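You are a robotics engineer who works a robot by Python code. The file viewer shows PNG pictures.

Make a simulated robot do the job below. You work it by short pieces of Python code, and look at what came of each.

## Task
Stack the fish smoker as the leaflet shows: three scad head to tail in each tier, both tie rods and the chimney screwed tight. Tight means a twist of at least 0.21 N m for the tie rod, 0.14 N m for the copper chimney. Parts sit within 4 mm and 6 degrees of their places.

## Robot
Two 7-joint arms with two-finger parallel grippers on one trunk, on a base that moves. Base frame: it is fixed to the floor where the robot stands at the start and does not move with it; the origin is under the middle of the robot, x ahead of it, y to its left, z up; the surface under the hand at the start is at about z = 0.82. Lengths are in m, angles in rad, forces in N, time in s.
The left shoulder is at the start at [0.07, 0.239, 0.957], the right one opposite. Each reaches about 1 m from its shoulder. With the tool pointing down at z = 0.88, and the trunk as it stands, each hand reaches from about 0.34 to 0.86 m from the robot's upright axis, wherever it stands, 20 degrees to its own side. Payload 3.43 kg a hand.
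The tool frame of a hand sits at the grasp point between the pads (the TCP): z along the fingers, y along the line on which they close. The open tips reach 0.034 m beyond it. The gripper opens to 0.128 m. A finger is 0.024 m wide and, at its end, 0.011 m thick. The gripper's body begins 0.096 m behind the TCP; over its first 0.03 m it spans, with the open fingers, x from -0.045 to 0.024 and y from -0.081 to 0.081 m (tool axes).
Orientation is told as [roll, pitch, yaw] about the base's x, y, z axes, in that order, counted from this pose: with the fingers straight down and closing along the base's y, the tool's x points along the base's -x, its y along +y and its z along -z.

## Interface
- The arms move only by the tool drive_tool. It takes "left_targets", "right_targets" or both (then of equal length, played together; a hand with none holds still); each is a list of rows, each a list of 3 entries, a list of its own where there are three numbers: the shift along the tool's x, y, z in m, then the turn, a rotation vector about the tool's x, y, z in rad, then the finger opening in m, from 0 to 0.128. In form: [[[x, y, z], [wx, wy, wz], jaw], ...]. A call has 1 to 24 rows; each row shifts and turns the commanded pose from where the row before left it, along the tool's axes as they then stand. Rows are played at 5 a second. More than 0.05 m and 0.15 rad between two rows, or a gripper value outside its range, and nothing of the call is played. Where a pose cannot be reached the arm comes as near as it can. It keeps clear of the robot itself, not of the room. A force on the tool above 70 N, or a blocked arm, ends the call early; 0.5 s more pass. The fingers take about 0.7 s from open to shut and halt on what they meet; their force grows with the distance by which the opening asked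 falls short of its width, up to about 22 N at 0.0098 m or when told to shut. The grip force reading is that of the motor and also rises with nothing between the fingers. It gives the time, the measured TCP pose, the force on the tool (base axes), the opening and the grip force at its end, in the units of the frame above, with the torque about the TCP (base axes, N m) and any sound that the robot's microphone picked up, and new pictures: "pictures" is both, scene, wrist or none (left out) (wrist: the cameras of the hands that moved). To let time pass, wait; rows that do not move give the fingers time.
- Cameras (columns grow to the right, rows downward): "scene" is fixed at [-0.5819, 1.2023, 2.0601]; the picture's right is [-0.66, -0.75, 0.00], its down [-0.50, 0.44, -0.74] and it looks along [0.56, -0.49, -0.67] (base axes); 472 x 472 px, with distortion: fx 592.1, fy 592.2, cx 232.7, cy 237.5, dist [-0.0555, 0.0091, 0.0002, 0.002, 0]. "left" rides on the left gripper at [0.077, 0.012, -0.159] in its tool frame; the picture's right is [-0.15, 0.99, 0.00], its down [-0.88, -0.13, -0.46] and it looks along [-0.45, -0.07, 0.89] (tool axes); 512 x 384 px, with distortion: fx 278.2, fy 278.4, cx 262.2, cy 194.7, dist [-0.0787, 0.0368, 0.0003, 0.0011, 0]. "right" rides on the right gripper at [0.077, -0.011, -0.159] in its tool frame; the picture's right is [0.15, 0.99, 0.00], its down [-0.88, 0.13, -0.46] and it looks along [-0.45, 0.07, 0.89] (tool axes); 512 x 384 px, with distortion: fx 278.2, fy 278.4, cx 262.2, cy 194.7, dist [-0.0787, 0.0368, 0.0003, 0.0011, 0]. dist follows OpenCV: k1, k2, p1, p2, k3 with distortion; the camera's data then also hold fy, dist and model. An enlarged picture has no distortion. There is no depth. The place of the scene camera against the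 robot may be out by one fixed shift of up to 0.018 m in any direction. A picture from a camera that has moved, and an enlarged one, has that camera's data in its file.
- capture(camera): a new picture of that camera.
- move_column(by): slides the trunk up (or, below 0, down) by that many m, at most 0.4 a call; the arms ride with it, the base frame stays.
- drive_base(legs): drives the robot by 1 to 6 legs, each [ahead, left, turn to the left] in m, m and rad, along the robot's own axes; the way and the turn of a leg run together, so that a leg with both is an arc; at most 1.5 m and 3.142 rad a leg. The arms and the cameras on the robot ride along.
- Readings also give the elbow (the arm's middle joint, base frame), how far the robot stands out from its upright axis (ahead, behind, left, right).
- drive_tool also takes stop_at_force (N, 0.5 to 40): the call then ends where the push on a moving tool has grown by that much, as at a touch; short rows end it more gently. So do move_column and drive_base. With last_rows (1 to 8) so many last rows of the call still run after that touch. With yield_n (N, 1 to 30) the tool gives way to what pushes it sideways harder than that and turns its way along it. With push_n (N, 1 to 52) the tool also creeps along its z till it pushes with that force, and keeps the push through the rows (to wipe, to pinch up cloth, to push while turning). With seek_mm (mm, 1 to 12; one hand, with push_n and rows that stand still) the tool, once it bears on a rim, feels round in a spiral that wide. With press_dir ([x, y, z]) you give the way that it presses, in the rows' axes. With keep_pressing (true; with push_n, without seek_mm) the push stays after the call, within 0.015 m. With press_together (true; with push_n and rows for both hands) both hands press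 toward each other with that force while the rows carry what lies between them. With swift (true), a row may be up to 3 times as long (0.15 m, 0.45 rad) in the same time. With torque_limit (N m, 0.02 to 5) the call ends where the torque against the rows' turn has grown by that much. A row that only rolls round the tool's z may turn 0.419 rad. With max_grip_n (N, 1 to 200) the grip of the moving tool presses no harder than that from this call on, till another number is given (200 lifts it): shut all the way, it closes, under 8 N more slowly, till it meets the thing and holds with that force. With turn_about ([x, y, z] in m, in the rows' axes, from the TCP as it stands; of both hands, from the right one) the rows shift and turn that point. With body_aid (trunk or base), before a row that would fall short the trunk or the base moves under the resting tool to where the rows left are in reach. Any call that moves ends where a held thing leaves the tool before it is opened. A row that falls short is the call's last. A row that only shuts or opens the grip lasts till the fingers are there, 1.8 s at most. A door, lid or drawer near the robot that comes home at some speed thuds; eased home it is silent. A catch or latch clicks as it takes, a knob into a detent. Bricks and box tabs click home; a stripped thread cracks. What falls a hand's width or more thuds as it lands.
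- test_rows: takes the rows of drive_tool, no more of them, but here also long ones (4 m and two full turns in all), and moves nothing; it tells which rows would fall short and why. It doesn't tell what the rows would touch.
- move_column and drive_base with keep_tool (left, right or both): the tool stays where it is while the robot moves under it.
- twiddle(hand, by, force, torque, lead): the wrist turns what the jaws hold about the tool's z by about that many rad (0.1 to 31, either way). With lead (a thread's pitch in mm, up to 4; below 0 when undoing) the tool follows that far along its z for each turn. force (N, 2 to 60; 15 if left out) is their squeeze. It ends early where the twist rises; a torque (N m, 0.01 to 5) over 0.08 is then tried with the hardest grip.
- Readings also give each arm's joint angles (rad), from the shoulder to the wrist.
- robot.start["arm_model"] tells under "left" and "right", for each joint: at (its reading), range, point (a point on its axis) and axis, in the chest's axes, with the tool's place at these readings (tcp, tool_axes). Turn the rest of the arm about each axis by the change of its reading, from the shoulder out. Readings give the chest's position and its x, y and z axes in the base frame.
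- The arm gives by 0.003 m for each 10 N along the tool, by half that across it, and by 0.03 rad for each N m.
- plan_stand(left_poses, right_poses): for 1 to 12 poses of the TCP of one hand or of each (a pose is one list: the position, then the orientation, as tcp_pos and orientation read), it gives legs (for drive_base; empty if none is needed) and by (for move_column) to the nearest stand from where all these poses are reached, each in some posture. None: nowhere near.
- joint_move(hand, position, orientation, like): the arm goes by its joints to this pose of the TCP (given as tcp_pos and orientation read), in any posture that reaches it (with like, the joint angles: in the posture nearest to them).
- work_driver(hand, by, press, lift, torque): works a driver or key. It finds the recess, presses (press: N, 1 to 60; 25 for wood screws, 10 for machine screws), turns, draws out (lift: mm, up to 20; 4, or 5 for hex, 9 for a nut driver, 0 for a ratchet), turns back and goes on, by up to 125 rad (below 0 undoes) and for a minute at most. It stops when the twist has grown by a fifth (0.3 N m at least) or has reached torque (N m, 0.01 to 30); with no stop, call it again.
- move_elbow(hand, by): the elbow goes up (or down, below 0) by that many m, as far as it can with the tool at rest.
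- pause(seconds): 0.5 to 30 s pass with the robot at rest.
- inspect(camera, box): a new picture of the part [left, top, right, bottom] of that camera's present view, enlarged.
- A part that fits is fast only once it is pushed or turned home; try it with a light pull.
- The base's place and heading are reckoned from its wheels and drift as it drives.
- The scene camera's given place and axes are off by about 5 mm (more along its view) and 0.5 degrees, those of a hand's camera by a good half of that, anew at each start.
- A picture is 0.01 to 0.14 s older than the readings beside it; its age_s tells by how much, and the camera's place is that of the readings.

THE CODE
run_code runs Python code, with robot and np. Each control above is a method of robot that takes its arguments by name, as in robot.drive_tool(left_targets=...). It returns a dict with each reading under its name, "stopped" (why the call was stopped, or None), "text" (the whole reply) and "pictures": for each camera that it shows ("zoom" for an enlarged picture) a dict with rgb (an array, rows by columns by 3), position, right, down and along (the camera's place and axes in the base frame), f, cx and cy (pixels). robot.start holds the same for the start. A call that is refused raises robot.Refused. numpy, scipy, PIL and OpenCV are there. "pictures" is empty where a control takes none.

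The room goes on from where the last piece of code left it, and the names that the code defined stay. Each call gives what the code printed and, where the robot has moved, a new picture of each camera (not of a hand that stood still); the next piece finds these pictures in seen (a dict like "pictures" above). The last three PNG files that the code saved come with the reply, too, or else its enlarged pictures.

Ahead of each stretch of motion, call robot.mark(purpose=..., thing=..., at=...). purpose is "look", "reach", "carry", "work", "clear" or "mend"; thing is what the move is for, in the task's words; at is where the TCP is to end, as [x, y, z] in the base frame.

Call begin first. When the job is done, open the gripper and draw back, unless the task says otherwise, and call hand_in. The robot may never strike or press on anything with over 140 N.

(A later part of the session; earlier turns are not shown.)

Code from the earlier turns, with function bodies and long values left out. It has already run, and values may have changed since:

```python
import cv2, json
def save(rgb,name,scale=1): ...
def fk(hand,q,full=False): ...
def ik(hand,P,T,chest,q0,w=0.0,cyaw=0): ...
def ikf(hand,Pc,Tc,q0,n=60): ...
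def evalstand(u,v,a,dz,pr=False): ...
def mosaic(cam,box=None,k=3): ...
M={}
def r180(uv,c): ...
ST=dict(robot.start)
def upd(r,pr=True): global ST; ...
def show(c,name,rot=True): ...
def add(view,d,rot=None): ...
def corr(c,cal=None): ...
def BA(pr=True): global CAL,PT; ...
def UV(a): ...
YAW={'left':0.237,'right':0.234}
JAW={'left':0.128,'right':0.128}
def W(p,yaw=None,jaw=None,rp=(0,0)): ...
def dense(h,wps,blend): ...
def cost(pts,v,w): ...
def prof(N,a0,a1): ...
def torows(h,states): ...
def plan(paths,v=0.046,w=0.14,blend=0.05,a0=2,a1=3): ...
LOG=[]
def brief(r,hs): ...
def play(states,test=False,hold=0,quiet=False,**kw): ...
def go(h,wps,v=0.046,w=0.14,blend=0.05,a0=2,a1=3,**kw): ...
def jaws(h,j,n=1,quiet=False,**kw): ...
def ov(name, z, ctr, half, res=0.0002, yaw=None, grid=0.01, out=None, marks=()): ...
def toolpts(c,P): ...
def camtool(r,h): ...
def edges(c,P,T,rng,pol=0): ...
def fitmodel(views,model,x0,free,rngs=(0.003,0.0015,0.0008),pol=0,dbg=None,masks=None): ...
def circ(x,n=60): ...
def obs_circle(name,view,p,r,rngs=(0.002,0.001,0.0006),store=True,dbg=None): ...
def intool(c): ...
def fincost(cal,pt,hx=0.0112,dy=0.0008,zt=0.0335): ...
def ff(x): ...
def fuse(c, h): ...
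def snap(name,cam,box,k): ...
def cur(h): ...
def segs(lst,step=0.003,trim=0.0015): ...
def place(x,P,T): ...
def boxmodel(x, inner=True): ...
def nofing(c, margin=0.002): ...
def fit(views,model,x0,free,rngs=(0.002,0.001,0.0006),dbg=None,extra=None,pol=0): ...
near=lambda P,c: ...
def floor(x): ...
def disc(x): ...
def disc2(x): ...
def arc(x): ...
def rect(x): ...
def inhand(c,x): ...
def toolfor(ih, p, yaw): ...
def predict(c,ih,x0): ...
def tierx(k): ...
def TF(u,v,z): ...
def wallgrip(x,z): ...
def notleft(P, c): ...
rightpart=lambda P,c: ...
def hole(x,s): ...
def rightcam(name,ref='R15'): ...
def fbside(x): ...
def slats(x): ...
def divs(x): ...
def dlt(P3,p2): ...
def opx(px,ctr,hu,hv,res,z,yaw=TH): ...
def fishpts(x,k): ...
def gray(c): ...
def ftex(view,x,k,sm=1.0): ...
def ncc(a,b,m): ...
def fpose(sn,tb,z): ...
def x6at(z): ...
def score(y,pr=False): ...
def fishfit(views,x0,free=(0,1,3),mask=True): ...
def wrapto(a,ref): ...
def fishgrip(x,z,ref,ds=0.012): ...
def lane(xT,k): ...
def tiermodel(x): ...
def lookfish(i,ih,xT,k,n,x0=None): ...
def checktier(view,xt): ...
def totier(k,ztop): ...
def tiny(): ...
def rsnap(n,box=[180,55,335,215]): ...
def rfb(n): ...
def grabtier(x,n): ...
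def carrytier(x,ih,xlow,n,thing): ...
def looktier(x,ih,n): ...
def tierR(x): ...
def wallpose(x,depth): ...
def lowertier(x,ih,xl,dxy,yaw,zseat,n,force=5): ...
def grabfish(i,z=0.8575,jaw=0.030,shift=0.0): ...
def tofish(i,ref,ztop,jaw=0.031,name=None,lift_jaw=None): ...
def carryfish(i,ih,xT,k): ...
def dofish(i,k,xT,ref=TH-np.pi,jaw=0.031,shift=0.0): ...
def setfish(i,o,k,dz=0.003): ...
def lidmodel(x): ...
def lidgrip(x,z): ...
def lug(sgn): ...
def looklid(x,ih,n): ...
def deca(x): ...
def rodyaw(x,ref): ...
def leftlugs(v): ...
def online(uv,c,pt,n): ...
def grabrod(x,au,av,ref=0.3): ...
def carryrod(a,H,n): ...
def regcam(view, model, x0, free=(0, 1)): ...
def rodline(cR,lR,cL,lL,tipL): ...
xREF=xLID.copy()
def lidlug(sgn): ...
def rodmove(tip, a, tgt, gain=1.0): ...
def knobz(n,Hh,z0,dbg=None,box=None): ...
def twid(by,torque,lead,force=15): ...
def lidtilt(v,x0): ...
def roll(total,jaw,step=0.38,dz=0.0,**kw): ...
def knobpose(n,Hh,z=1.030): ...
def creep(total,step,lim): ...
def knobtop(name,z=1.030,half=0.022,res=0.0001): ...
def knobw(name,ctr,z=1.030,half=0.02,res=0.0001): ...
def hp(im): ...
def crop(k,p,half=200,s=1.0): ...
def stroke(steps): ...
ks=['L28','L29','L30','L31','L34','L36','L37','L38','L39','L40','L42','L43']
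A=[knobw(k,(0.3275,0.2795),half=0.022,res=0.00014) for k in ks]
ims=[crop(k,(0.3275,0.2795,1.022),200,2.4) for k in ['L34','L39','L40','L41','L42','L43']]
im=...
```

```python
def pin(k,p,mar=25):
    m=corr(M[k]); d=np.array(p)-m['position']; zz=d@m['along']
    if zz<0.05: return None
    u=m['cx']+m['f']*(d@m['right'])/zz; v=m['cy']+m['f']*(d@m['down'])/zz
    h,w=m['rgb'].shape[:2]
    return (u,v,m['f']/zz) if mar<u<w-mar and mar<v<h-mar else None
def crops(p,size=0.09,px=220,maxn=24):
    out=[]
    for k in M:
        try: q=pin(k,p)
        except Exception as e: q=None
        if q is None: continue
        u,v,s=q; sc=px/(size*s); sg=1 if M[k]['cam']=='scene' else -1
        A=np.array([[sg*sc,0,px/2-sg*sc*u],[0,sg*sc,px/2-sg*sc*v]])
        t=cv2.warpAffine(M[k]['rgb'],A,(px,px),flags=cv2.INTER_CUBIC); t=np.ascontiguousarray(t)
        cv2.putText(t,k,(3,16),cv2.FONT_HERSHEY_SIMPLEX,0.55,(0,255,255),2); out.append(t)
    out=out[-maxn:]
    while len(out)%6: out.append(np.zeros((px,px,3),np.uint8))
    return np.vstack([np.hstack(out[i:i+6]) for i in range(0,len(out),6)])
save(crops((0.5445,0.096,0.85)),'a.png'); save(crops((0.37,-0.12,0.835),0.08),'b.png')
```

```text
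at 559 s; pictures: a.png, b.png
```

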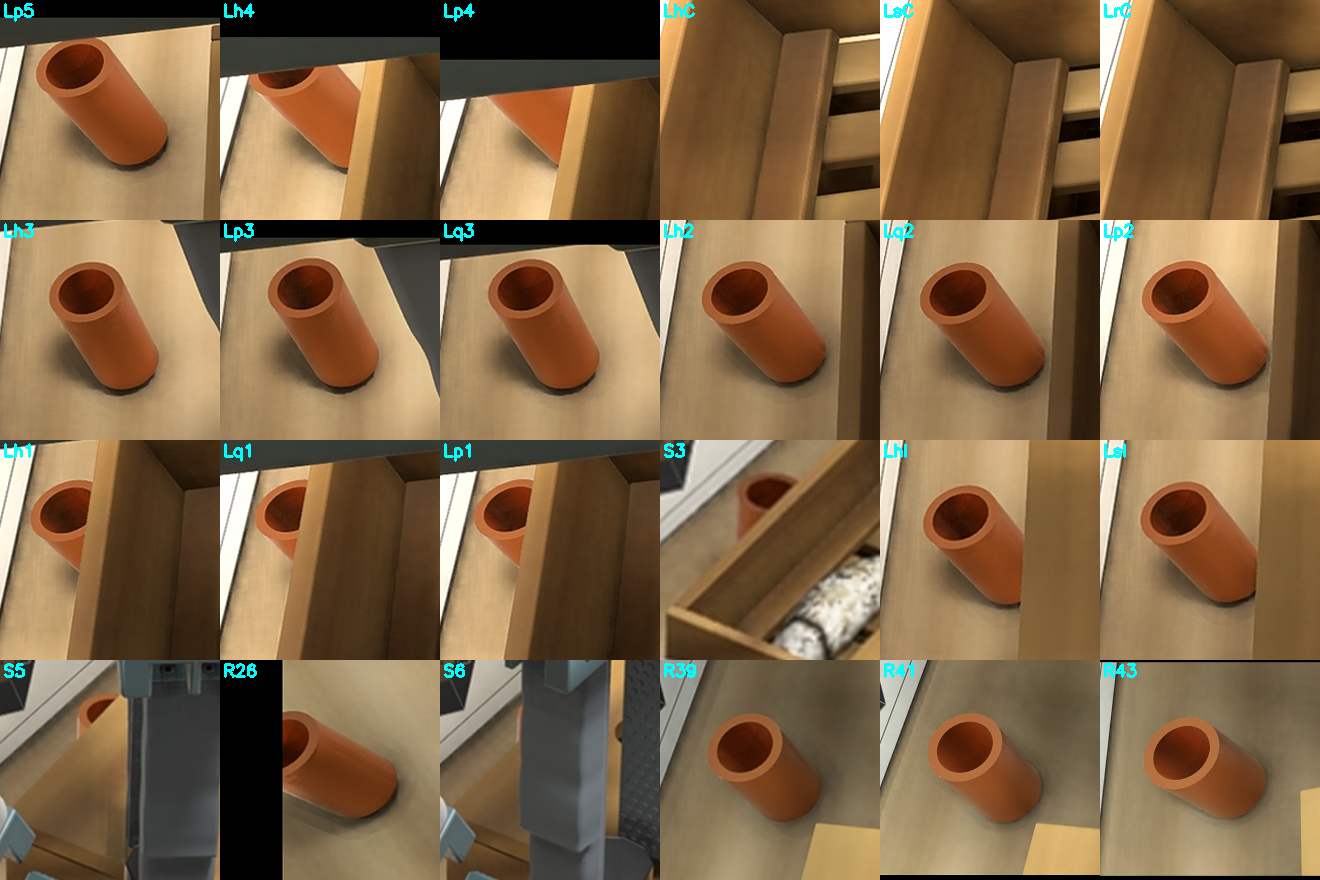

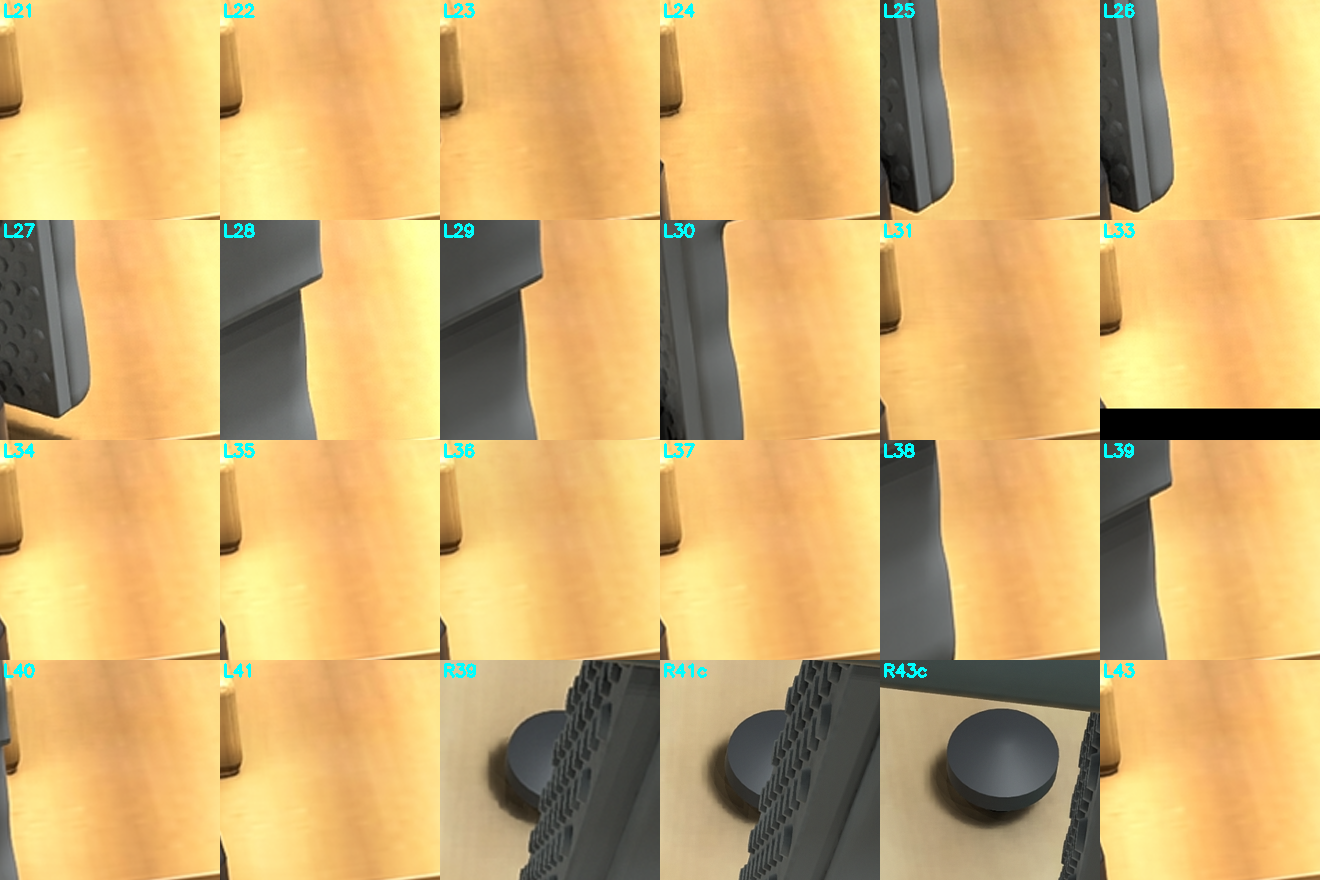

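```python
def ring2(x,n=60):
    P1,T1=circ(x[[0,1,2,3]],n); P2,T2=circ(x[[0,1,2,4]],n); return np.vstack([P1,P2]),np.vstack([T1,T2])
xC=fit(['R41','R43','Lq3','Lp2','Lh3'],ring2,np.array([0.5445,0.096,0.878,0.014,0.0105]),[0,1,2,3,4],dbg='c.png')
print(xC)
def crops2(p,keys,size=0.09,px=220):
    out=[]
    for k in keys:
        q=pin(k,p)
        if q is None: continue
        u,v,s=q; sc=px/(size*s); sg=1 if M[k]['cam']=='scene' else -1
        A=np.array([[sg*sc,0,px/2-sg*sc*u],[0,sg*sc,px/2-sg*sc*v]])
        t=np.ascontiguousarray(cv2.warpAffine(M[k]['rgb'],A,(px,px),flags=cv2.INTER_CUBIC))
        cv2.putText(t,k,(3,16),cv2.FONT_HERSHEY_SIMPLEX,0.55,(0,255,255),2); out.append(t)
    out=out[:24]
    while len(out)%6: out.append(np.zeros((px,px,3),np.uint8))
    return np.vstack([np.hstack(out[i:i+6]) for i in range(0,len(out),6)])
ks=[k for k in M if not k.startswith('L')]
save(crops2((0.5445,0.096,0.85),ks),'a.png'); save(crops2((0.37,-0.12,0.835),ks,0.08),'b.png')
```

```text
(array([0.54168733, 0.09768054, 0.88204069, 0.01386103, 0.01035215]), 0.20790879843241497, 0.9546599496221663)
Traceback (most recent call last):
  File "code139", line 18, in <module>
    save(crops2((0.5445,0.096,0.85),ks),'a.png'); save(crops2((0.37,-0.12,0.835),ks,0.08),'b.png')
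         ~~~~~~^^^^^^^^^^^^^^^^^^^^^^^^
  File "code139", line 8, in crops2
    q=pin(k,p)
  File "code138", line 2, in pin
    m=corr(M[k]); d=np.array(p)-m['position']; zz=d@m['along']
  File "code13", line 19, in corr
    cal=cal or CAL; x=cal[c['cam']]; o=dict(c)
                          ~^^^^^^^
KeyError: 'cam'
at 559 s; pictures: none, as the robot has not moved
```

```python
xC=xC[0]
ks=[k for k in M if not k.startswith('L') and 'cam' in M[k] and (M[k]['cam']=='scene' or 'R' in M[k])]
save(crops2((0.5417,0.0977,0.85),ks),'a.png'); save(crops2((0.37,-0.12,0.835),ks,0.08),'b.png')
for vs in (['R41'],['R43'],['Lq3'],['Lp2']):
    print(vs,fit(vs,ring2,xC,[0,1,3,4]))
print('hole',fit(['R39'],circ,np.array([0.391,0.2007,1.0098,0.0104]),[0,1,3]),fit(['L43'],circ,np.array([0.391,0.2007,1.0098,0.0104]),[0,1,3]),fit(['R39','L43'],circ,np.array([0.391,0.2007,1.0098,0.0104]),[0,1,2,3]))
```

```text
['R41'] (array([0.54179312, 0.09772703, 0.88204069, 0.01385551, 0.01034176]), 0.12037893098676469, 1.0)
['R43'] (array([0.54166701, 0.09766303, 0.88204069, 0.01385342, 0.01034612]), 0.10918757763737791, 1.0)
['Lq3'] (array([0.54294069, 0.09803545, 0.88204069, 0.01488203, 0.01128102]), 0.11707122994227215, 0.9523809523809523)
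['Lp2'] (array([0.54134889, 0.09749028, 0.88204069, 0.01387748, 0.01035552]), 0.006334172387840707, 1.0)
hole (array([0.39071686, 0.20063648, 1.0098    , 0.01049399]), 0.15625287800883347, 0.9833333333333333) (array([0.39104107, 0.20030692, 1.0098    , 0.01052226]), 0.1194794962862801, 1.0) (array([0.39074181, 0.20062537, 1.00997467, 0.01049343]), 0.1655633536857112, 1.0)
at 559 s; pictures: a.png, b.png
```

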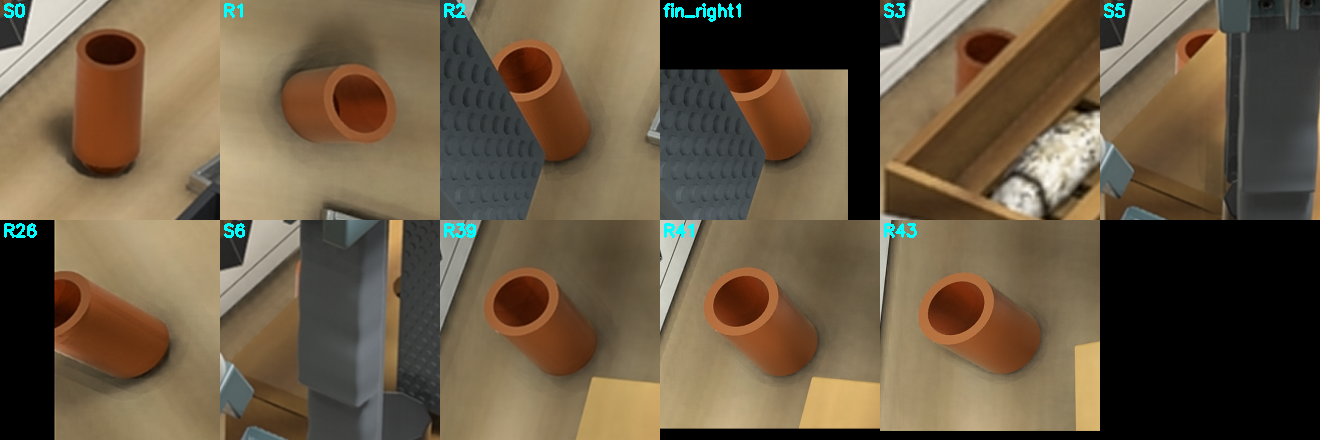

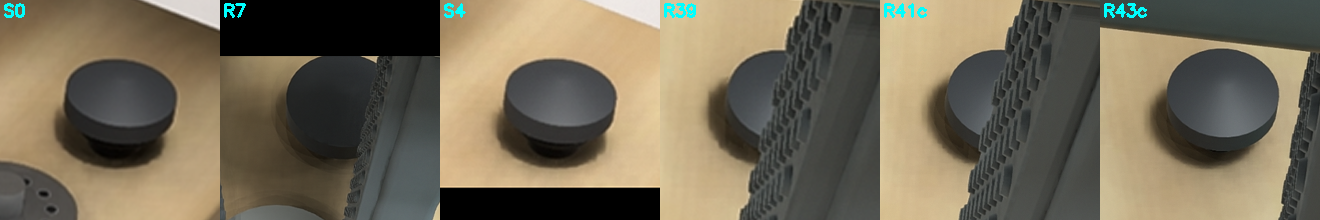

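```python
def tile(k,p,size,px=420):
    u,v,s=pin(k,p); sc=px/(size*s); sg=1 if M[k]['cam']=='scene' else -1
    A=np.array([[sg*sc,0,px/2-sg*sc*u],[0,sg*sc,px/2-sg*sc*v]])
    t=np.ascontiguousarray(cv2.warpAffine(M[k]['rgb'],A,(px,px),flags=cv2.INTER_CUBIC))
    t=np.clip(255*(t/255.)**0.6,0,255).astype(np.uint8)
    return t,A
def drawc(t,A,k,x,col=(0,255,0)):
    m=corr(M[k]); P,_=circ(np.array(x),48); d=P-m['position']; zz=d@m['along']
    uv=np.c_[m['cx']+m['f']*(d@m['right'])/zz,m['cy']+m['f']*(d@m['down'])/zz]; uv=uv@A[:,:2].T+A[:,2]
    for q in uv: cv2.circle(t,(int(round(q[0])),int(round(q[1]))),1,col,-1)
out=[]
for k in ['S0','Lp5','R43']:
    t,A=tile(k,(0.5417,0.0977,0.848),0.085)
    drawc(t,A,k,[0.5417,0.0977,0.882,0.014]); drawc(t,A,k,[0.5417,0.0977,0.832,0.014],(0,255,255)); drawc(t,A,k,[0.5417,0.0977,0.8205,0.010],(0,0,255)); out.append(t)
o2=[tile(k,(0.37,-0.12,0.835),0.06)[0] for k in ['S0','S4','R43c']]
save(np.vstack([np.hstack(out),np.hstack(o2)]),'a.png')
c=snap('R44','right',[430,0,512,100],5); save(cv2.resize(np.ascontiguousarray(np.rot90(c['rgb'],1)),None,fx=1.8,fy=1.8,interpolation=cv2.INTER_CUBIC),'b.png'); tiny()
```

```text
at 559 s; pictures: a.png, b.png, z.png
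```

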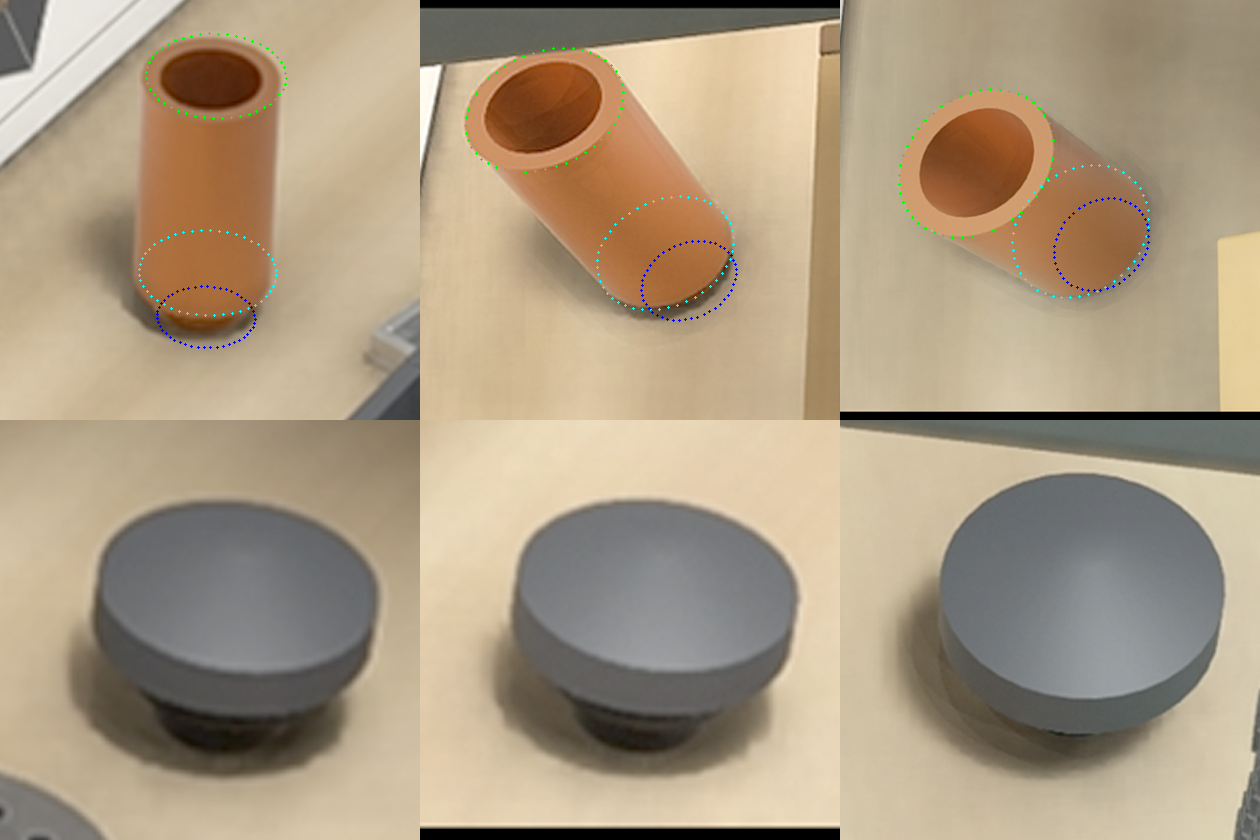

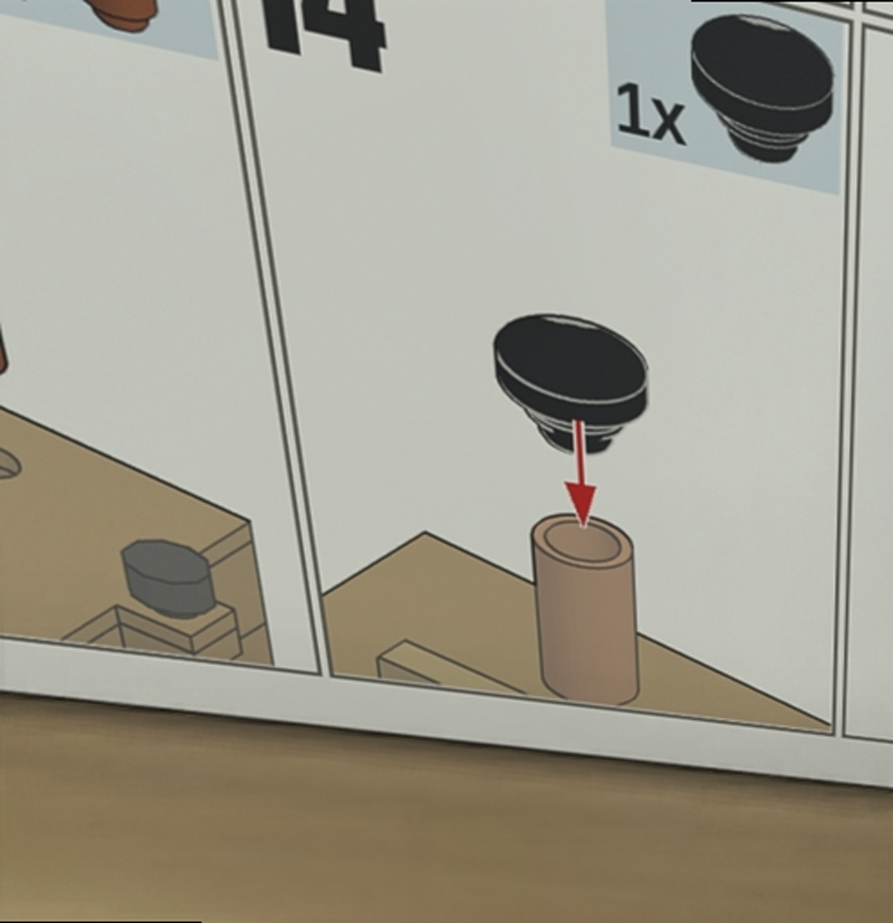

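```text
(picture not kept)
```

```python
robot.mark(purpose='clear',thing='right tie rod',at=[0.376,0.102,1.085])
jaws('right',0.048)
c0=cur('right'); print(c0)
robot.mark(purpose='reach',thing='copper chimney',at=[0.5417,0.0977,0.88])
y0=c0[5]; y1=0.25
wps=[W([c0[0]+0.003,c0[1],1.088],y0+0.22,0.048),W([0.47,0.099,1.085],y0+0.75,0.048),W([0.5417,0.0977,1.02],y1-0.55,0.048),W([0.5417,0.0977,0.926],y1,0.048)]
go('right',wps,v=0.04,w=0.145,blend=0.025,a0=2,a1=3)
print(cur('right'))
snap('R45','right',[200,90,330,200],4); show(M['R45'],'a.png')
print(fit(['R45'],ring2,xC,[0,1,3,4]), fit(['R45','R41','R43'],ring2,xC,[0,1,2,3,4])); tiny()
```

```text
t=559.2 stopped=None
 right p=[0.3772, 0.1043, 1.0509] o=[0.003, -0.005, -1.638] F=[-0.2, 0.0, 0.3] T=[-0.02, 0.0, 0.0] w=0.0485 g=0.1 q=[1.69, 0.59, -1.49, 2.13, -1.41, 1.65, 0.28] elb=[0.41, -0.23, 1.26]
 right joints allow a turn about the tool's z of: [2.793, -3.316]
[ 0.37731232  0.10381379  1.05095106  0.00301713 -0.00487543 -1.63735191
  0.048     ]
t=562.9 stopped=None
 right p=[0.5404, 0.0971, 0.9258] o=[0.006, 0.004, 0.251] F=[-0.4, -0.3, 0.3] T=[0.0, 0.01, 0.03] w=0.0485 g=0.3 q=[1.45, 0.56, -1.51, 1.63, -1.67, 1.57, -2.09] elb=[0.42, -0.22, 1.17]
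 right joints allow a turn about the tool's z of: [5.061, -0.873]
[0.54021319 0.09762988 0.92606045 0.00634592 0.00364383 0.25196836
 0.048     ]
(array([0.54171147, 0.09619876, 0.88204069, 0.01379135, 0.01030295]), 0.07410828370961359, 0.9915966386554622) (array([0.54329603, 0.09692488, 0.87899046, 0.01398636, 0.01044203]), 0.3916106377893849, 0.7363896848137536)
at 563 s; pictures: scene, right, a.png, z.png
```

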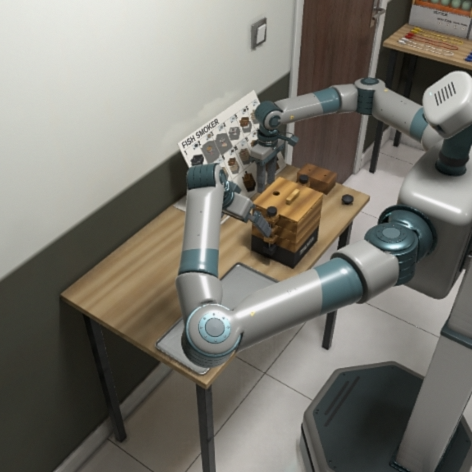

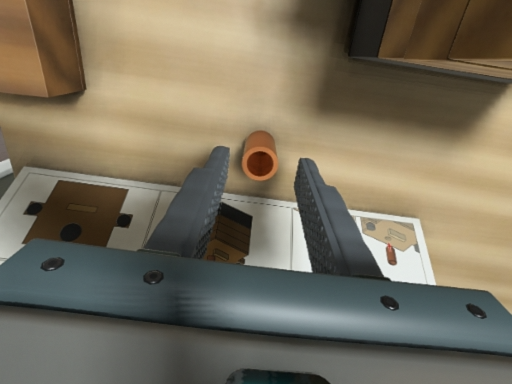

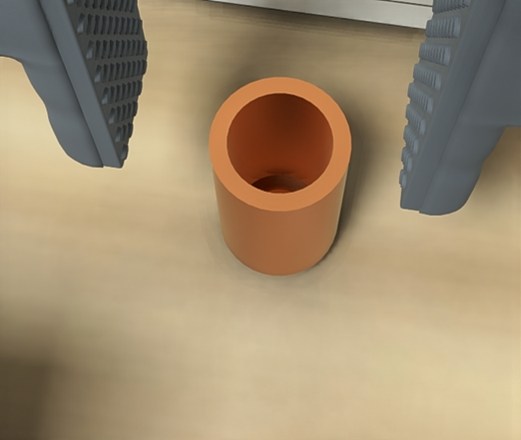

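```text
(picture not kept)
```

```python
xC=fit(['R45'],ring2,np.array([0.543,0.0966,0.879,0.014,0.01046]),[0,1,2])[0]; print(xC)
c0=cur('right'); tgt=c0[:2]+(xC[:2]-c0[:2])*0.85
go('right',[W([tgt[0],tgt[1],0.905],0.25,0.044),W([tgt[0],tgt[1],0.877],0.25,0.038)],v=0.025,a0=1,a1=2)
print(cur('right'))
snap('R46','right',[200,120,330,250],4); show(M['R46'],'a.png')
print(fit(['R46'],ring2,xC,[0,1,2])); tiny()
```

```text
[0.5427627  0.09661437 0.87905306 0.014      0.01046   ]
t=564.8 stopped=None
 right p=[0.5427, 0.0972, 0.8753] o=[-0.003, -0.002, 0.251] F=[0.4, -0.2, 0.2] T=[-0.03, -0.04, 0.01] w=0.0385 g=0.1 q=[1.4, 0.55, -1.57, 1.6, -1.72, 1.49, -2.1] elb=[0.42, -0.21, 1.15]
 right joints allow a turn about the tool's z of: [5.236, -0.873]
[ 0.54303665  0.09752379  0.87569621 -0.00348118 -0.00193849  0.2514178
  0.038     ]
(array([0.54309326, 0.09626155, 0.87832593, 0.014     , 0.01046   ]), 0.12378146815758967, 1.0)
at 565 s; pictures: scene, right, a.png, z.png
```

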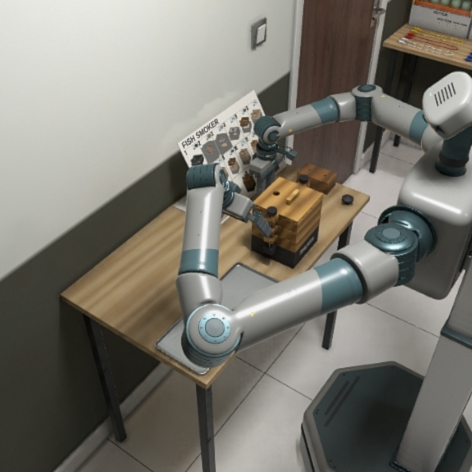

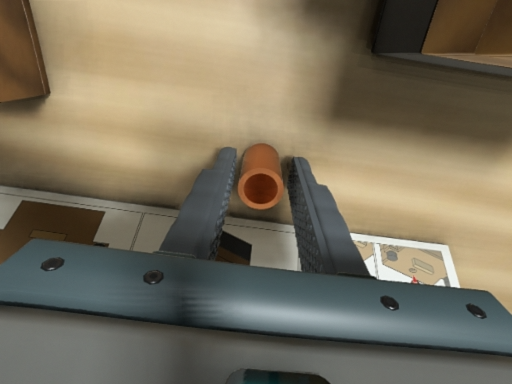

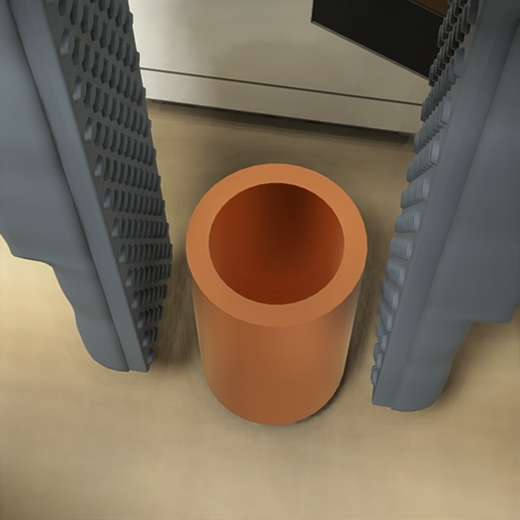

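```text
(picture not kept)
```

```python
jaws('right',0.0)
c0=cur('right'); HC=np.array([0.3907,0.2006,1.0098])
robot.mark(purpose='carry',thing='copper chimney',at=[HC[0],HC[1],1.062])
wps=[W([c0[0],c0[1],1.0],0.5,0.0),W([c0[0]-0.02,c0[1]+0.012,1.09],0.75,0.0),W([HC[0],HC[1],1.092],1.2,0.0),W([HC[0],HC[1],1.074],1.2,0.0)]
go('right',wps,v=0.036,w=0.12,blend=0.025,a0=3,a1=3)
print(cur('right'))
snap('R47','right',[110,20,420,255],3); show(M['R47'],'a.png')
snap('L44','left',[270,165,355,229],6); show(M['L44'],'b.png'); tiny()
print(xREF)
```

```text
t=565.4 stopped=None
 right p=[0.5429, 0.0976, 0.8752] o=[-0.005, 0.0, 0.251] F=[0.8, 0.0, -0.6] T=[-0.02, -0.01, 0.0] w=0.0271 g=22.1 q=[1.4, 0.55, -1.57, 1.6, -1.72, 1.49, -2.1] elb=[0.41, -0.22, 1.15]
 right joints allow a turn about the tool's z of: [5.236, -0.873]
t=568.7 stopped=None
 right p=[0.3881, 0.2001, 1.0752] o=[0.001, -0.008, 1.202] F=[0.7, -0.3, -0.1] T=[-0.01, 0.0, -0.01] w=0.0271 g=22.1 q=[1.67, 0.36, -1.4, 1.91, -1.42, 1.72, -2.54] elb=[0.43, -0.13, 1.26]
 right joints allow a turn about the tool's z of: [6.283, -0.349]
[ 0.38743008  0.2000157   1.07557651  0.00249763 -0.00670243  1.2017198
  0.        ]
[0.3524     0.1903     1.0098     0.2712     0.         0.
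 0.0751311  0.07733426 0.09221055 0.01486574 0.10662892 0.00478935
 0.00434733 0.04026118 0.01041089]
at 569 s; pictures: scene, right, a.png, b.png, z.png
```

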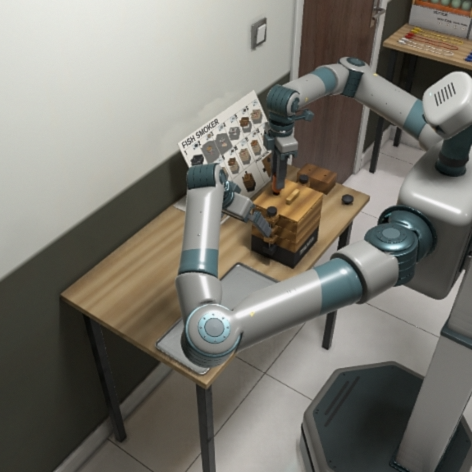

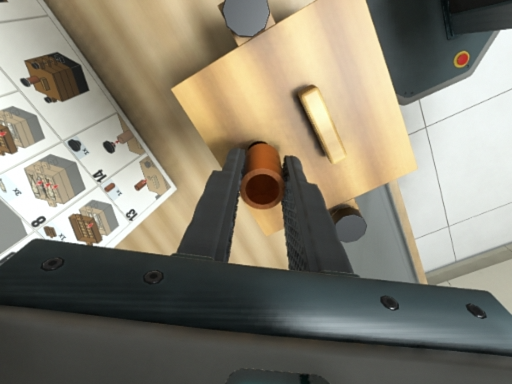

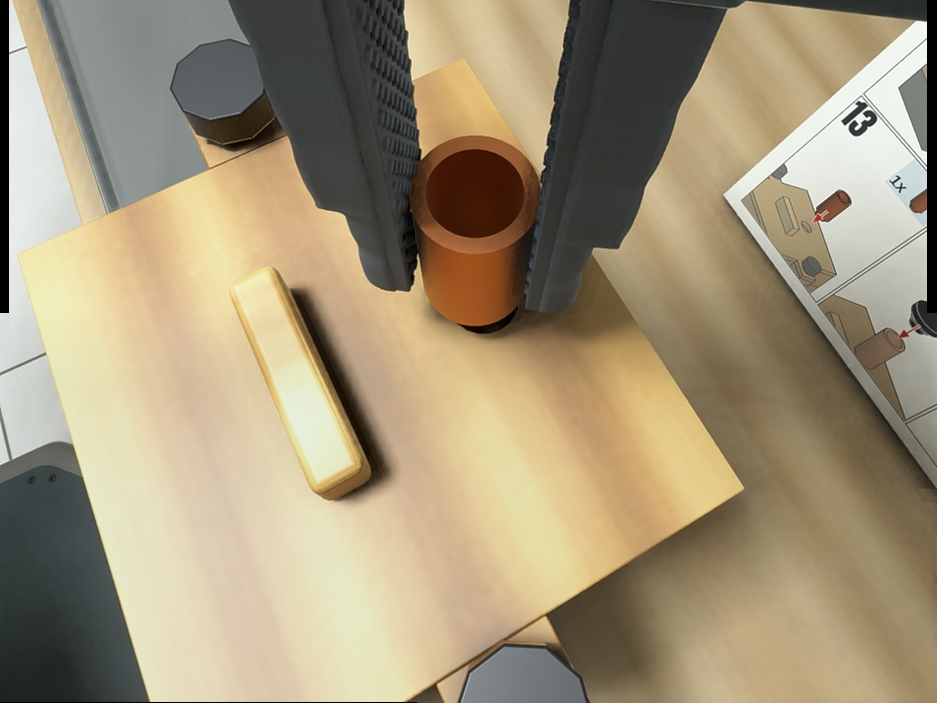

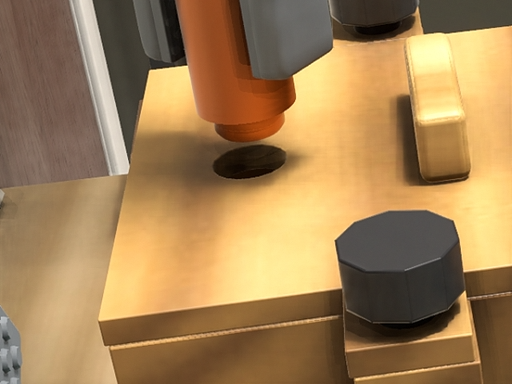

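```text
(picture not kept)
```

```python
xl=fit(['R47'],lidmodel,xREF,[0,1,3],(0.003,0.0015,0.0007)); print('lid in R47',xl[0][:4],xl[1:])
def holeof(x): return x[:3]+x[13]*np.array([np.cos(x[3]),np.sin(x[3]),0])
print('hole',holeof(xl[0]))
c0=cur('right')
xt=fit(['R47'],ring2,np.array([c0[0],c0[1],c0[2]+0.003,0.014,0.01046]),[0,1,2]); print('top',xt)
def arc(x,a0,a1,n=40):
    a=np.linspace(a0,a1,n); return x[:3]+x[3]*np.c_[np.cos(a),np.sin(a),0*a],np.c_[-np.sin(a),np.cos(a),0*a]
aR=1.2+np.pi
xb=fit(['R47'],lambda x:arc(x,aR-1.0,aR+1.0),np.array([xt[0][0],xt[0][1],xt[0][2]-0.05,0.014]),[0,1],(0.001,0.0006)); print('tube foot R',xb)
aL=np.arctan2(*(M['L44']['position'][1::-1]-c0[1::-1]))
xb2=fit(['L44'],lambda x:arc(x,aL-1.3,aL+1.3),np.array([xt[0][0],xt[0][1],xt[0][2]-0.05,0.014]),[0,1],(0.002,0.001,0.0006)); print('tube foot L',xb2)
xs=fit(['L44'],lambda x:arc(x,aL-1.3,aL+1.3),np.array([xb2[0][0],xb2[0][1],xt[0][2]-0.058,0.0098]),[0,1,3],(0.002,0.001,0.0006)); print('spigot L',xs)
xh=fit(['L44'],circ,np.array([0.391,0.2003,1.0098,0.0105]),[0,1]); print('hole L',xh)
xh2=fit(['R47'],lambda x:arc(x,aR-0.5,aR+1.0),np.array([*holeof(xl[0]),0.0105]),[0,1],(0.001,0.0006)); print('hole R',xh2)
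t,A=tile('L44',(0.389,0.2,1.022),0.06,600)
drawc(t,A,'L44',xb2[0]); drawc(t,A,'L44',xs[0],(0,255,255)); drawc(t,A,'L44',xh[0],(0,0,255))
t2,A=tile('R47',(0.389,0.2,1.04),0.07,600)
drawc(t2,A,'R47',xt[0][:4]); drawc(t2,A,'R47',xb[0],(0,255,255)); drawc(t2,A,'R47',[*holeof(xl[0]),0.0105],(0,0,255))
save(np.hstack([t,t2]),'a.png')
```

```text
lid in R47 [0.35150218 0.18885521 1.0098     0.26848345] (0.478775084567072, 0.7941176470588235)
hole [0.39032097 0.19953527 1.0098    ]
top (array([0.38751558, 0.19963902, 1.07861274, 0.014     , 0.01046   ]), 0.08752368377778283, 1.0)
tube foot R (array([0.38777569, 0.19995279, 1.02861274, 0.014     ]), 0.10665292062199988, 1.0)
tube foot L (array([0.38814671, 0.20083115, 1.02861274, 0.014     ]), 0.10278468755740408, 1.0)
spigot L (array([0.38816635, 0.20107054, 1.02061274, 0.00865368]), 0.08631506394093572, 1.0)
hole L (array([0.39062124, 0.2005823 , 1.0098    , 0.0105    ]), 0.31329691123158054, 1.0)
hole R (array([0.39002552, 0.19951431, 1.0098    , 0.0105    ]), 0.11096849540186282, 1.0)
at 569 s; pictures: a.png
```

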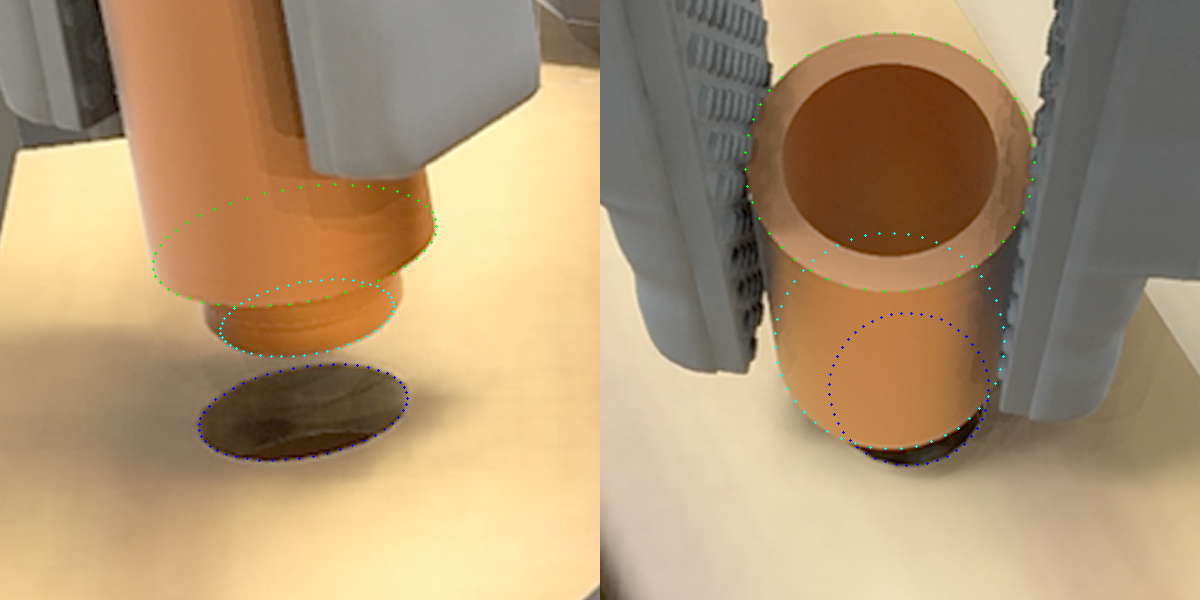

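```python
c0=cur('right')
go('right',[W([c0[0]+0.0019,c0[1]-0.0005,c0[2]-0.0075],1.2,0.0)],v=0.006,a0=1,a1=1)
def chim(nr,nl):
    c0=cur('right'); snap(nr,'right',[110,20,420,255],3); snap(nl,'left',[270,165,355,229],6)
    xl=fit([nr],lidmodel,xREF,[0,1,3],(0.003,0.0015,0.0007))
    xt=fit([nr],ring2,np.array([c0[0],c0[1],c0[2]+0.003,0.014,0.01046]),[0,1,2])
    aR=c0[5]+np.pi
    xb=fit([nr],lambda x:arc(x,aR-1.0,aR+1.0),np.array([xt[0][0],xt[0][1],xt[0][2]-0.05,0.014]),[0,1],(0.001,0.0006))
    xb2=fit([nl],lambda x:arc(x,aL-1.3,aL+1.3),np.array([xt[0][0]+0.0004,xt[0][1]+0.001,xt[0][2]-0.05,0.014]),[0,1],(0.002,0.001,0.0006))
    print('cur',c0.round(4)); print('top',xt[0][:3].round(4),xt[1:]); print('R: hole-foot',((holeof(xl[0])-xb[0][:3])*1000).round(1),xl[1:],xb[1:]); print('L: hole-foot',((xh[0][:3]-xb2[0][:3])*1000).round(1),xb2[1:])
    t,A=tile(nl,(0.3905,0.2,1.022),0.06,600); drawc(t,A,nl,xb2[0]); drawc(t,A,nl,xh[0],(0,0,255))
    t2,A=tile(nr,(0.3905,0.2,1.04),0.07,600); drawc(t2,A,nr,xt[0][:4]); drawc(t2,A,nr,xb[0],(0,255,255)); drawc(t2,A,nr,[*holeof(xl[0]),0.0105],(0,0,255))
    save(np.hstack([t,t2]),'a.png'); tiny()
chim('R48','L45')
```

```text
t=569.4 stopped=None
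 right p=[0.3917, 0.1986, 1.0688] o=[-0.004, -0.002, 1.201] F=[-0.1, -0.3, -0.8] T=[-0.03, 0.01, 0.0] w=0.0271 g=21.7 q=[1.66, 0.36, -1.41, 1.91, -1.44, 1.72, -2.54] elb=[0.43, -0.14, 1.25]
 right joints allow a turn about the tool's z of: [6.109, -0.349]
cur [ 0.3908  0.1984  1.0685 -0.0041 -0.0025  1.2012  0.    ]
top [0.3909 0.1981 1.0713] (0.07247262125159389, 1.0)
R: hole-foot [ -0.6   0.8 -11.5] (0.43046917639538623, 0.7368421052631579) (0.08092546964079012, 1.0)
L: hole-foot [ -1.1   1.8 -11.5] (0.12346003642007197, 1.0)
at 569 s; pictures: scene, right, a.png, z.png
```

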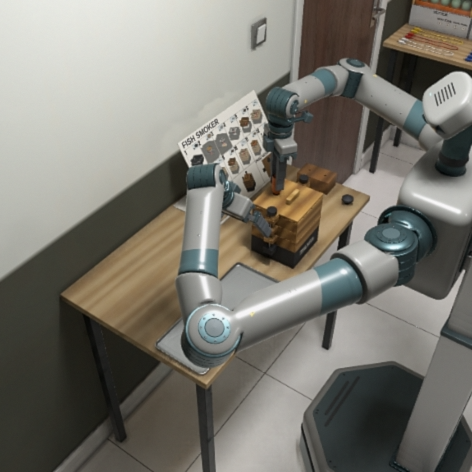

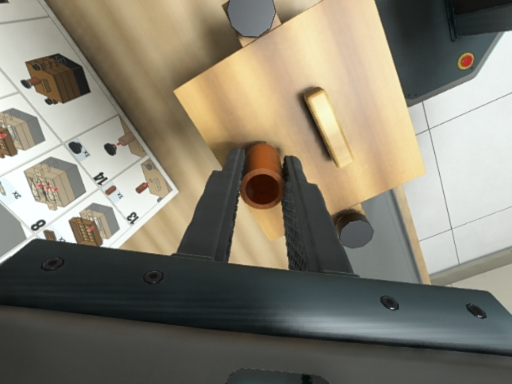

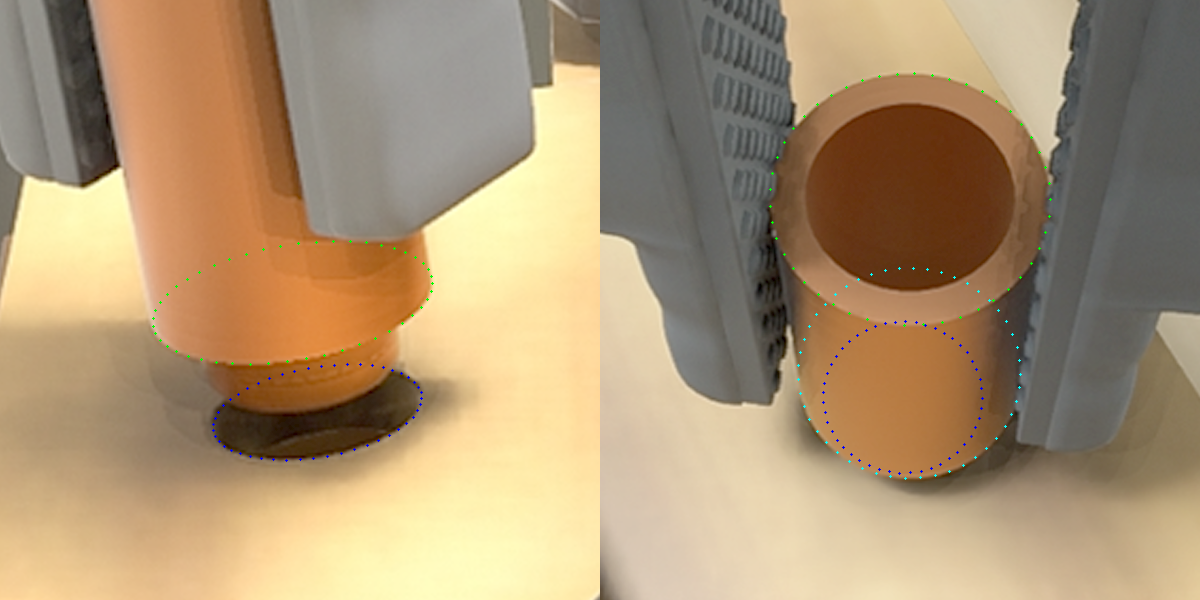

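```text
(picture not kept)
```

```python
c0=cur('right'); x,y=c0[0]-0.0005,c0[1]+0.0009
go('right',[W([x,y,c0[2]-0.002],1.2,0.0),W([x,y,c0[2]-0.012],1.2,0.0)],v=0.0015,blend=0.0005,a0=1,a1=1,stop_at_force=4)
chim('R49','L46')
```

```text
t=571.1 stopped=stopped in row 6 (right hand): the force on the tool changed by as much as was asked; the commanded pose now lies on the row's line, as far along as the tool got
 right p=[0.3922, 0.199, 1.0634] o=[-0.002, 0.007, 1.202] F=[0.9, 0.4, -0.4] T=[0.02, 0.01, 0.0] w=0.0270 g=22.0 q=[1.66, 0.35, -1.42, 1.9, -1.44, 1.72, -2.54] elb=[0.43, -0.13, 1.25]
 right joints allow a turn about the tool's z of: [6.109, -0.349] | stopped in row 6 (right hand): the force on the tool changed by as much as was asked; the commanded pose now lies on the row's line, as far along as the tool got
cur [ 0.3916  0.1991  1.0633 -0.0022  0.0069  1.2014  0.    ]
top [0.3917 0.1987 1.066 ] (0.04460424399710222, 1.0)
R: hole-foot [-0.5  2.6 -6.2] (0.8022477213069311, 0.684931506849315) (0.09646995020307307, 1.0)
L: hole-foot [-0.2  0.3 -6.2] (0.10687363094393523, 1.0)
at 571 s; pictures: scene, right, a.png, z.png
```

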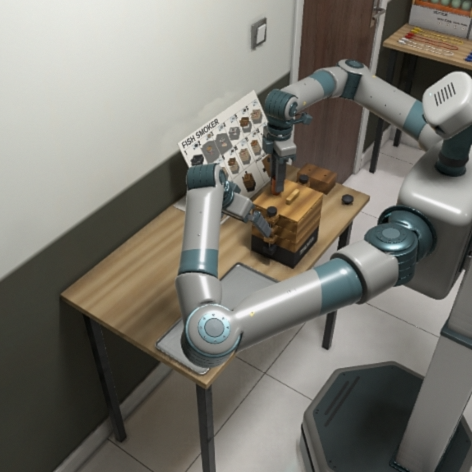

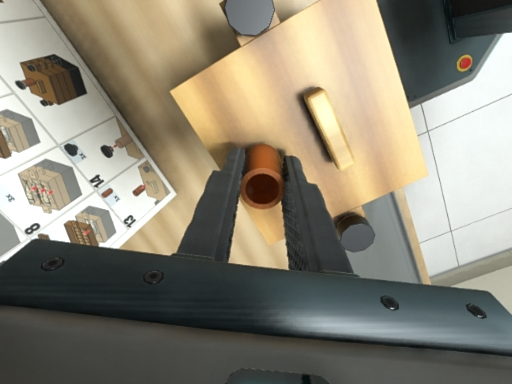

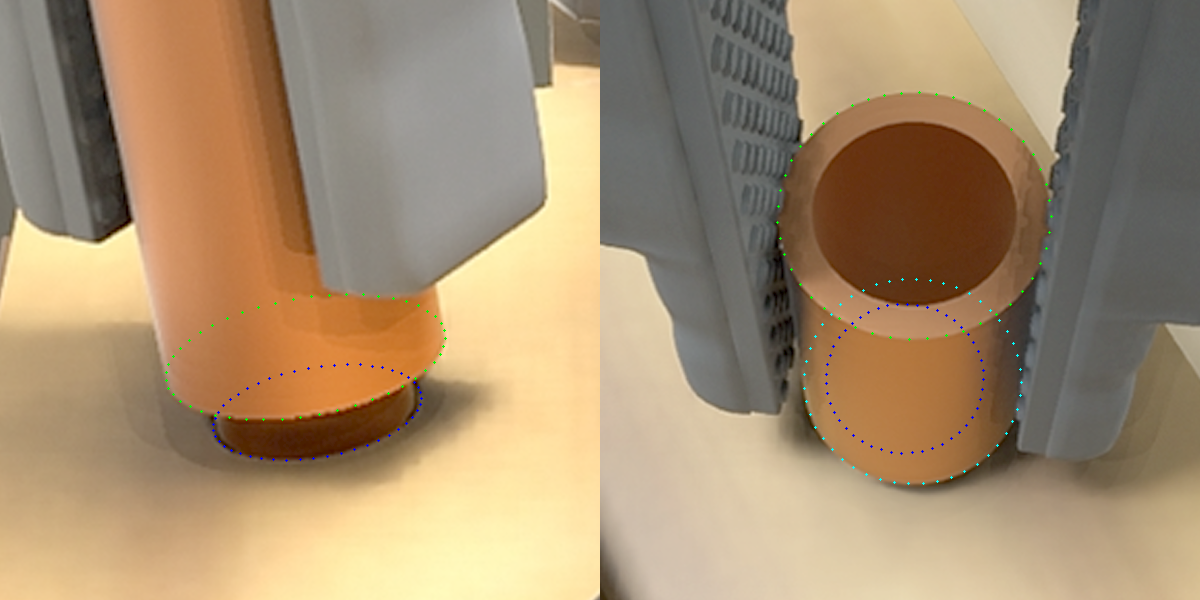

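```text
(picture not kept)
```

```python
robot.mark(purpose='work',thing='copper chimney',at=[0.3912,0.1995,1.057])
def screw(total,lead,push=0.0,step=0.38,jaw=0.0,**kw):
    n=int(np.ceil(abs(total)/step))+2; w=np.ones(n); w[0]=w[-1]=0.3; w[1]=w[-2]=0.7
    w=w/w.sum()*total
    rows=[[[0,0,float(a/(2*np.pi)*lead+(push/2 if i<2 else 0))],[0,0,float(a)],jaw] for i,a in enumerate(w)]
    y0=YAW['right']; j0=ST['right_joint angles'][6]
    r=robot.drive_tool(right_targets=rows,swift=True,**kw); upd(r,False); LOG.append({k:v for k,v in r.items() if k!='pictures'}); JAW['right']=jaw
    YAW['right']=wrapto(r['right_orientation'][2],y0-(r['right_joint angles'][6]-j0)); brief(r,['right']); print('turned',round(y0-YAW['right'],3)); return r
YAW['right']=1.202
screw(5.3,0.0015,push=0.0012,torque_limit=0.15)
def gap(nl):
    snap(nl,'left',[270,165,355,229],6)
    z0=cur('right')[2]+0.0027-0.05
    best=None
    for z in (1.0105,1.012,1.0135,1.015):
        xb2=fit([nl],lambda x:arc(x,aL-1.2,aL+1.2),np.array([xh[0][0],xh[0][1],z,0.014]),[0,2],(0.0012,0.0008,0.0005))
        print('gap mm',round((xb2[0][2]-1.0098)*1000,2),xb2[0][:2].round(4),np.round(xb2[1:],2))
    t,A=tile(nl,(0.3905,0.2,1.03),0.075,600); drawc(t,A,nl,xh[0],(0,0,255)); save(t,'a.png'); tiny()
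gap('L47')
```

```text
t=574.8 stopped=None
 right p=[0.3921, 0.1994, 1.0617] o=[0.001, -0.005, 2.176] F=[-3.1, 0.8, 2.3] T=[0.05, 0.0, 0.04] w=0.0265 g=22.2 q=[1.93, 0.35, -1.77, 1.9, -1.27, 1.4, 2.69] elb=[0.41, -0.14, 1.35]
 right joints allow a turn about the tool's z of: [0.349, -5.76]
turned 5.309
gap mm 0.29 [0.3928 0.2006] [0.27 0.92]
gap mm 0.7 [0.392  0.2006] [0.29 0.87]
gap mm 4.78 [0.391  0.2006] [0.01 1.  ]
gap mm 4.78 [0.391  0.2006] [0.01 1.  ]
at 575 s; pictures: scene, right, a.png, z.png
```

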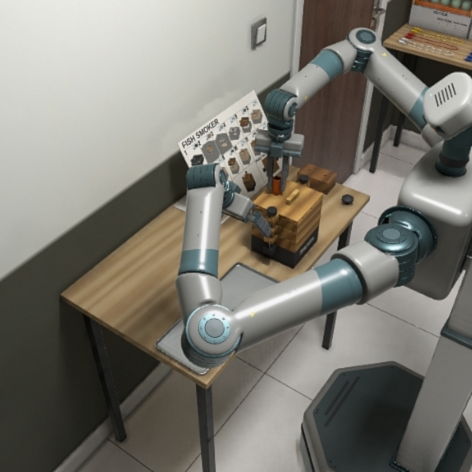

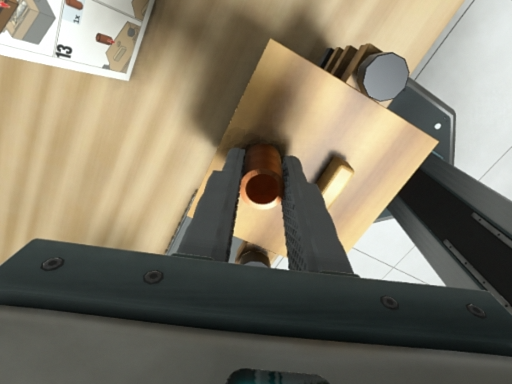

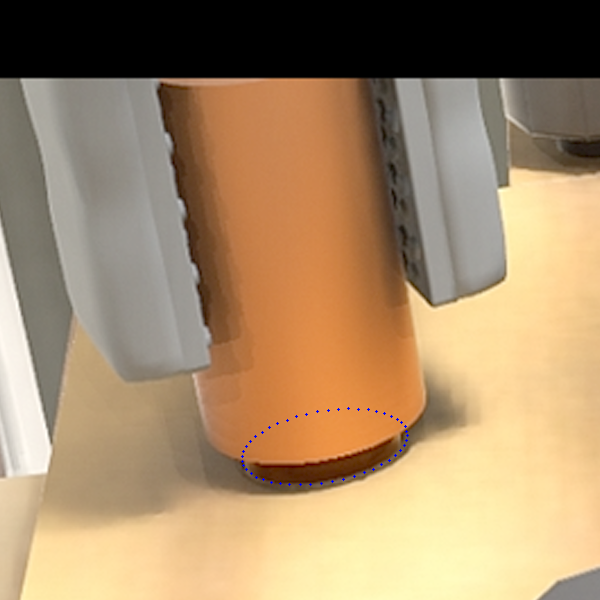

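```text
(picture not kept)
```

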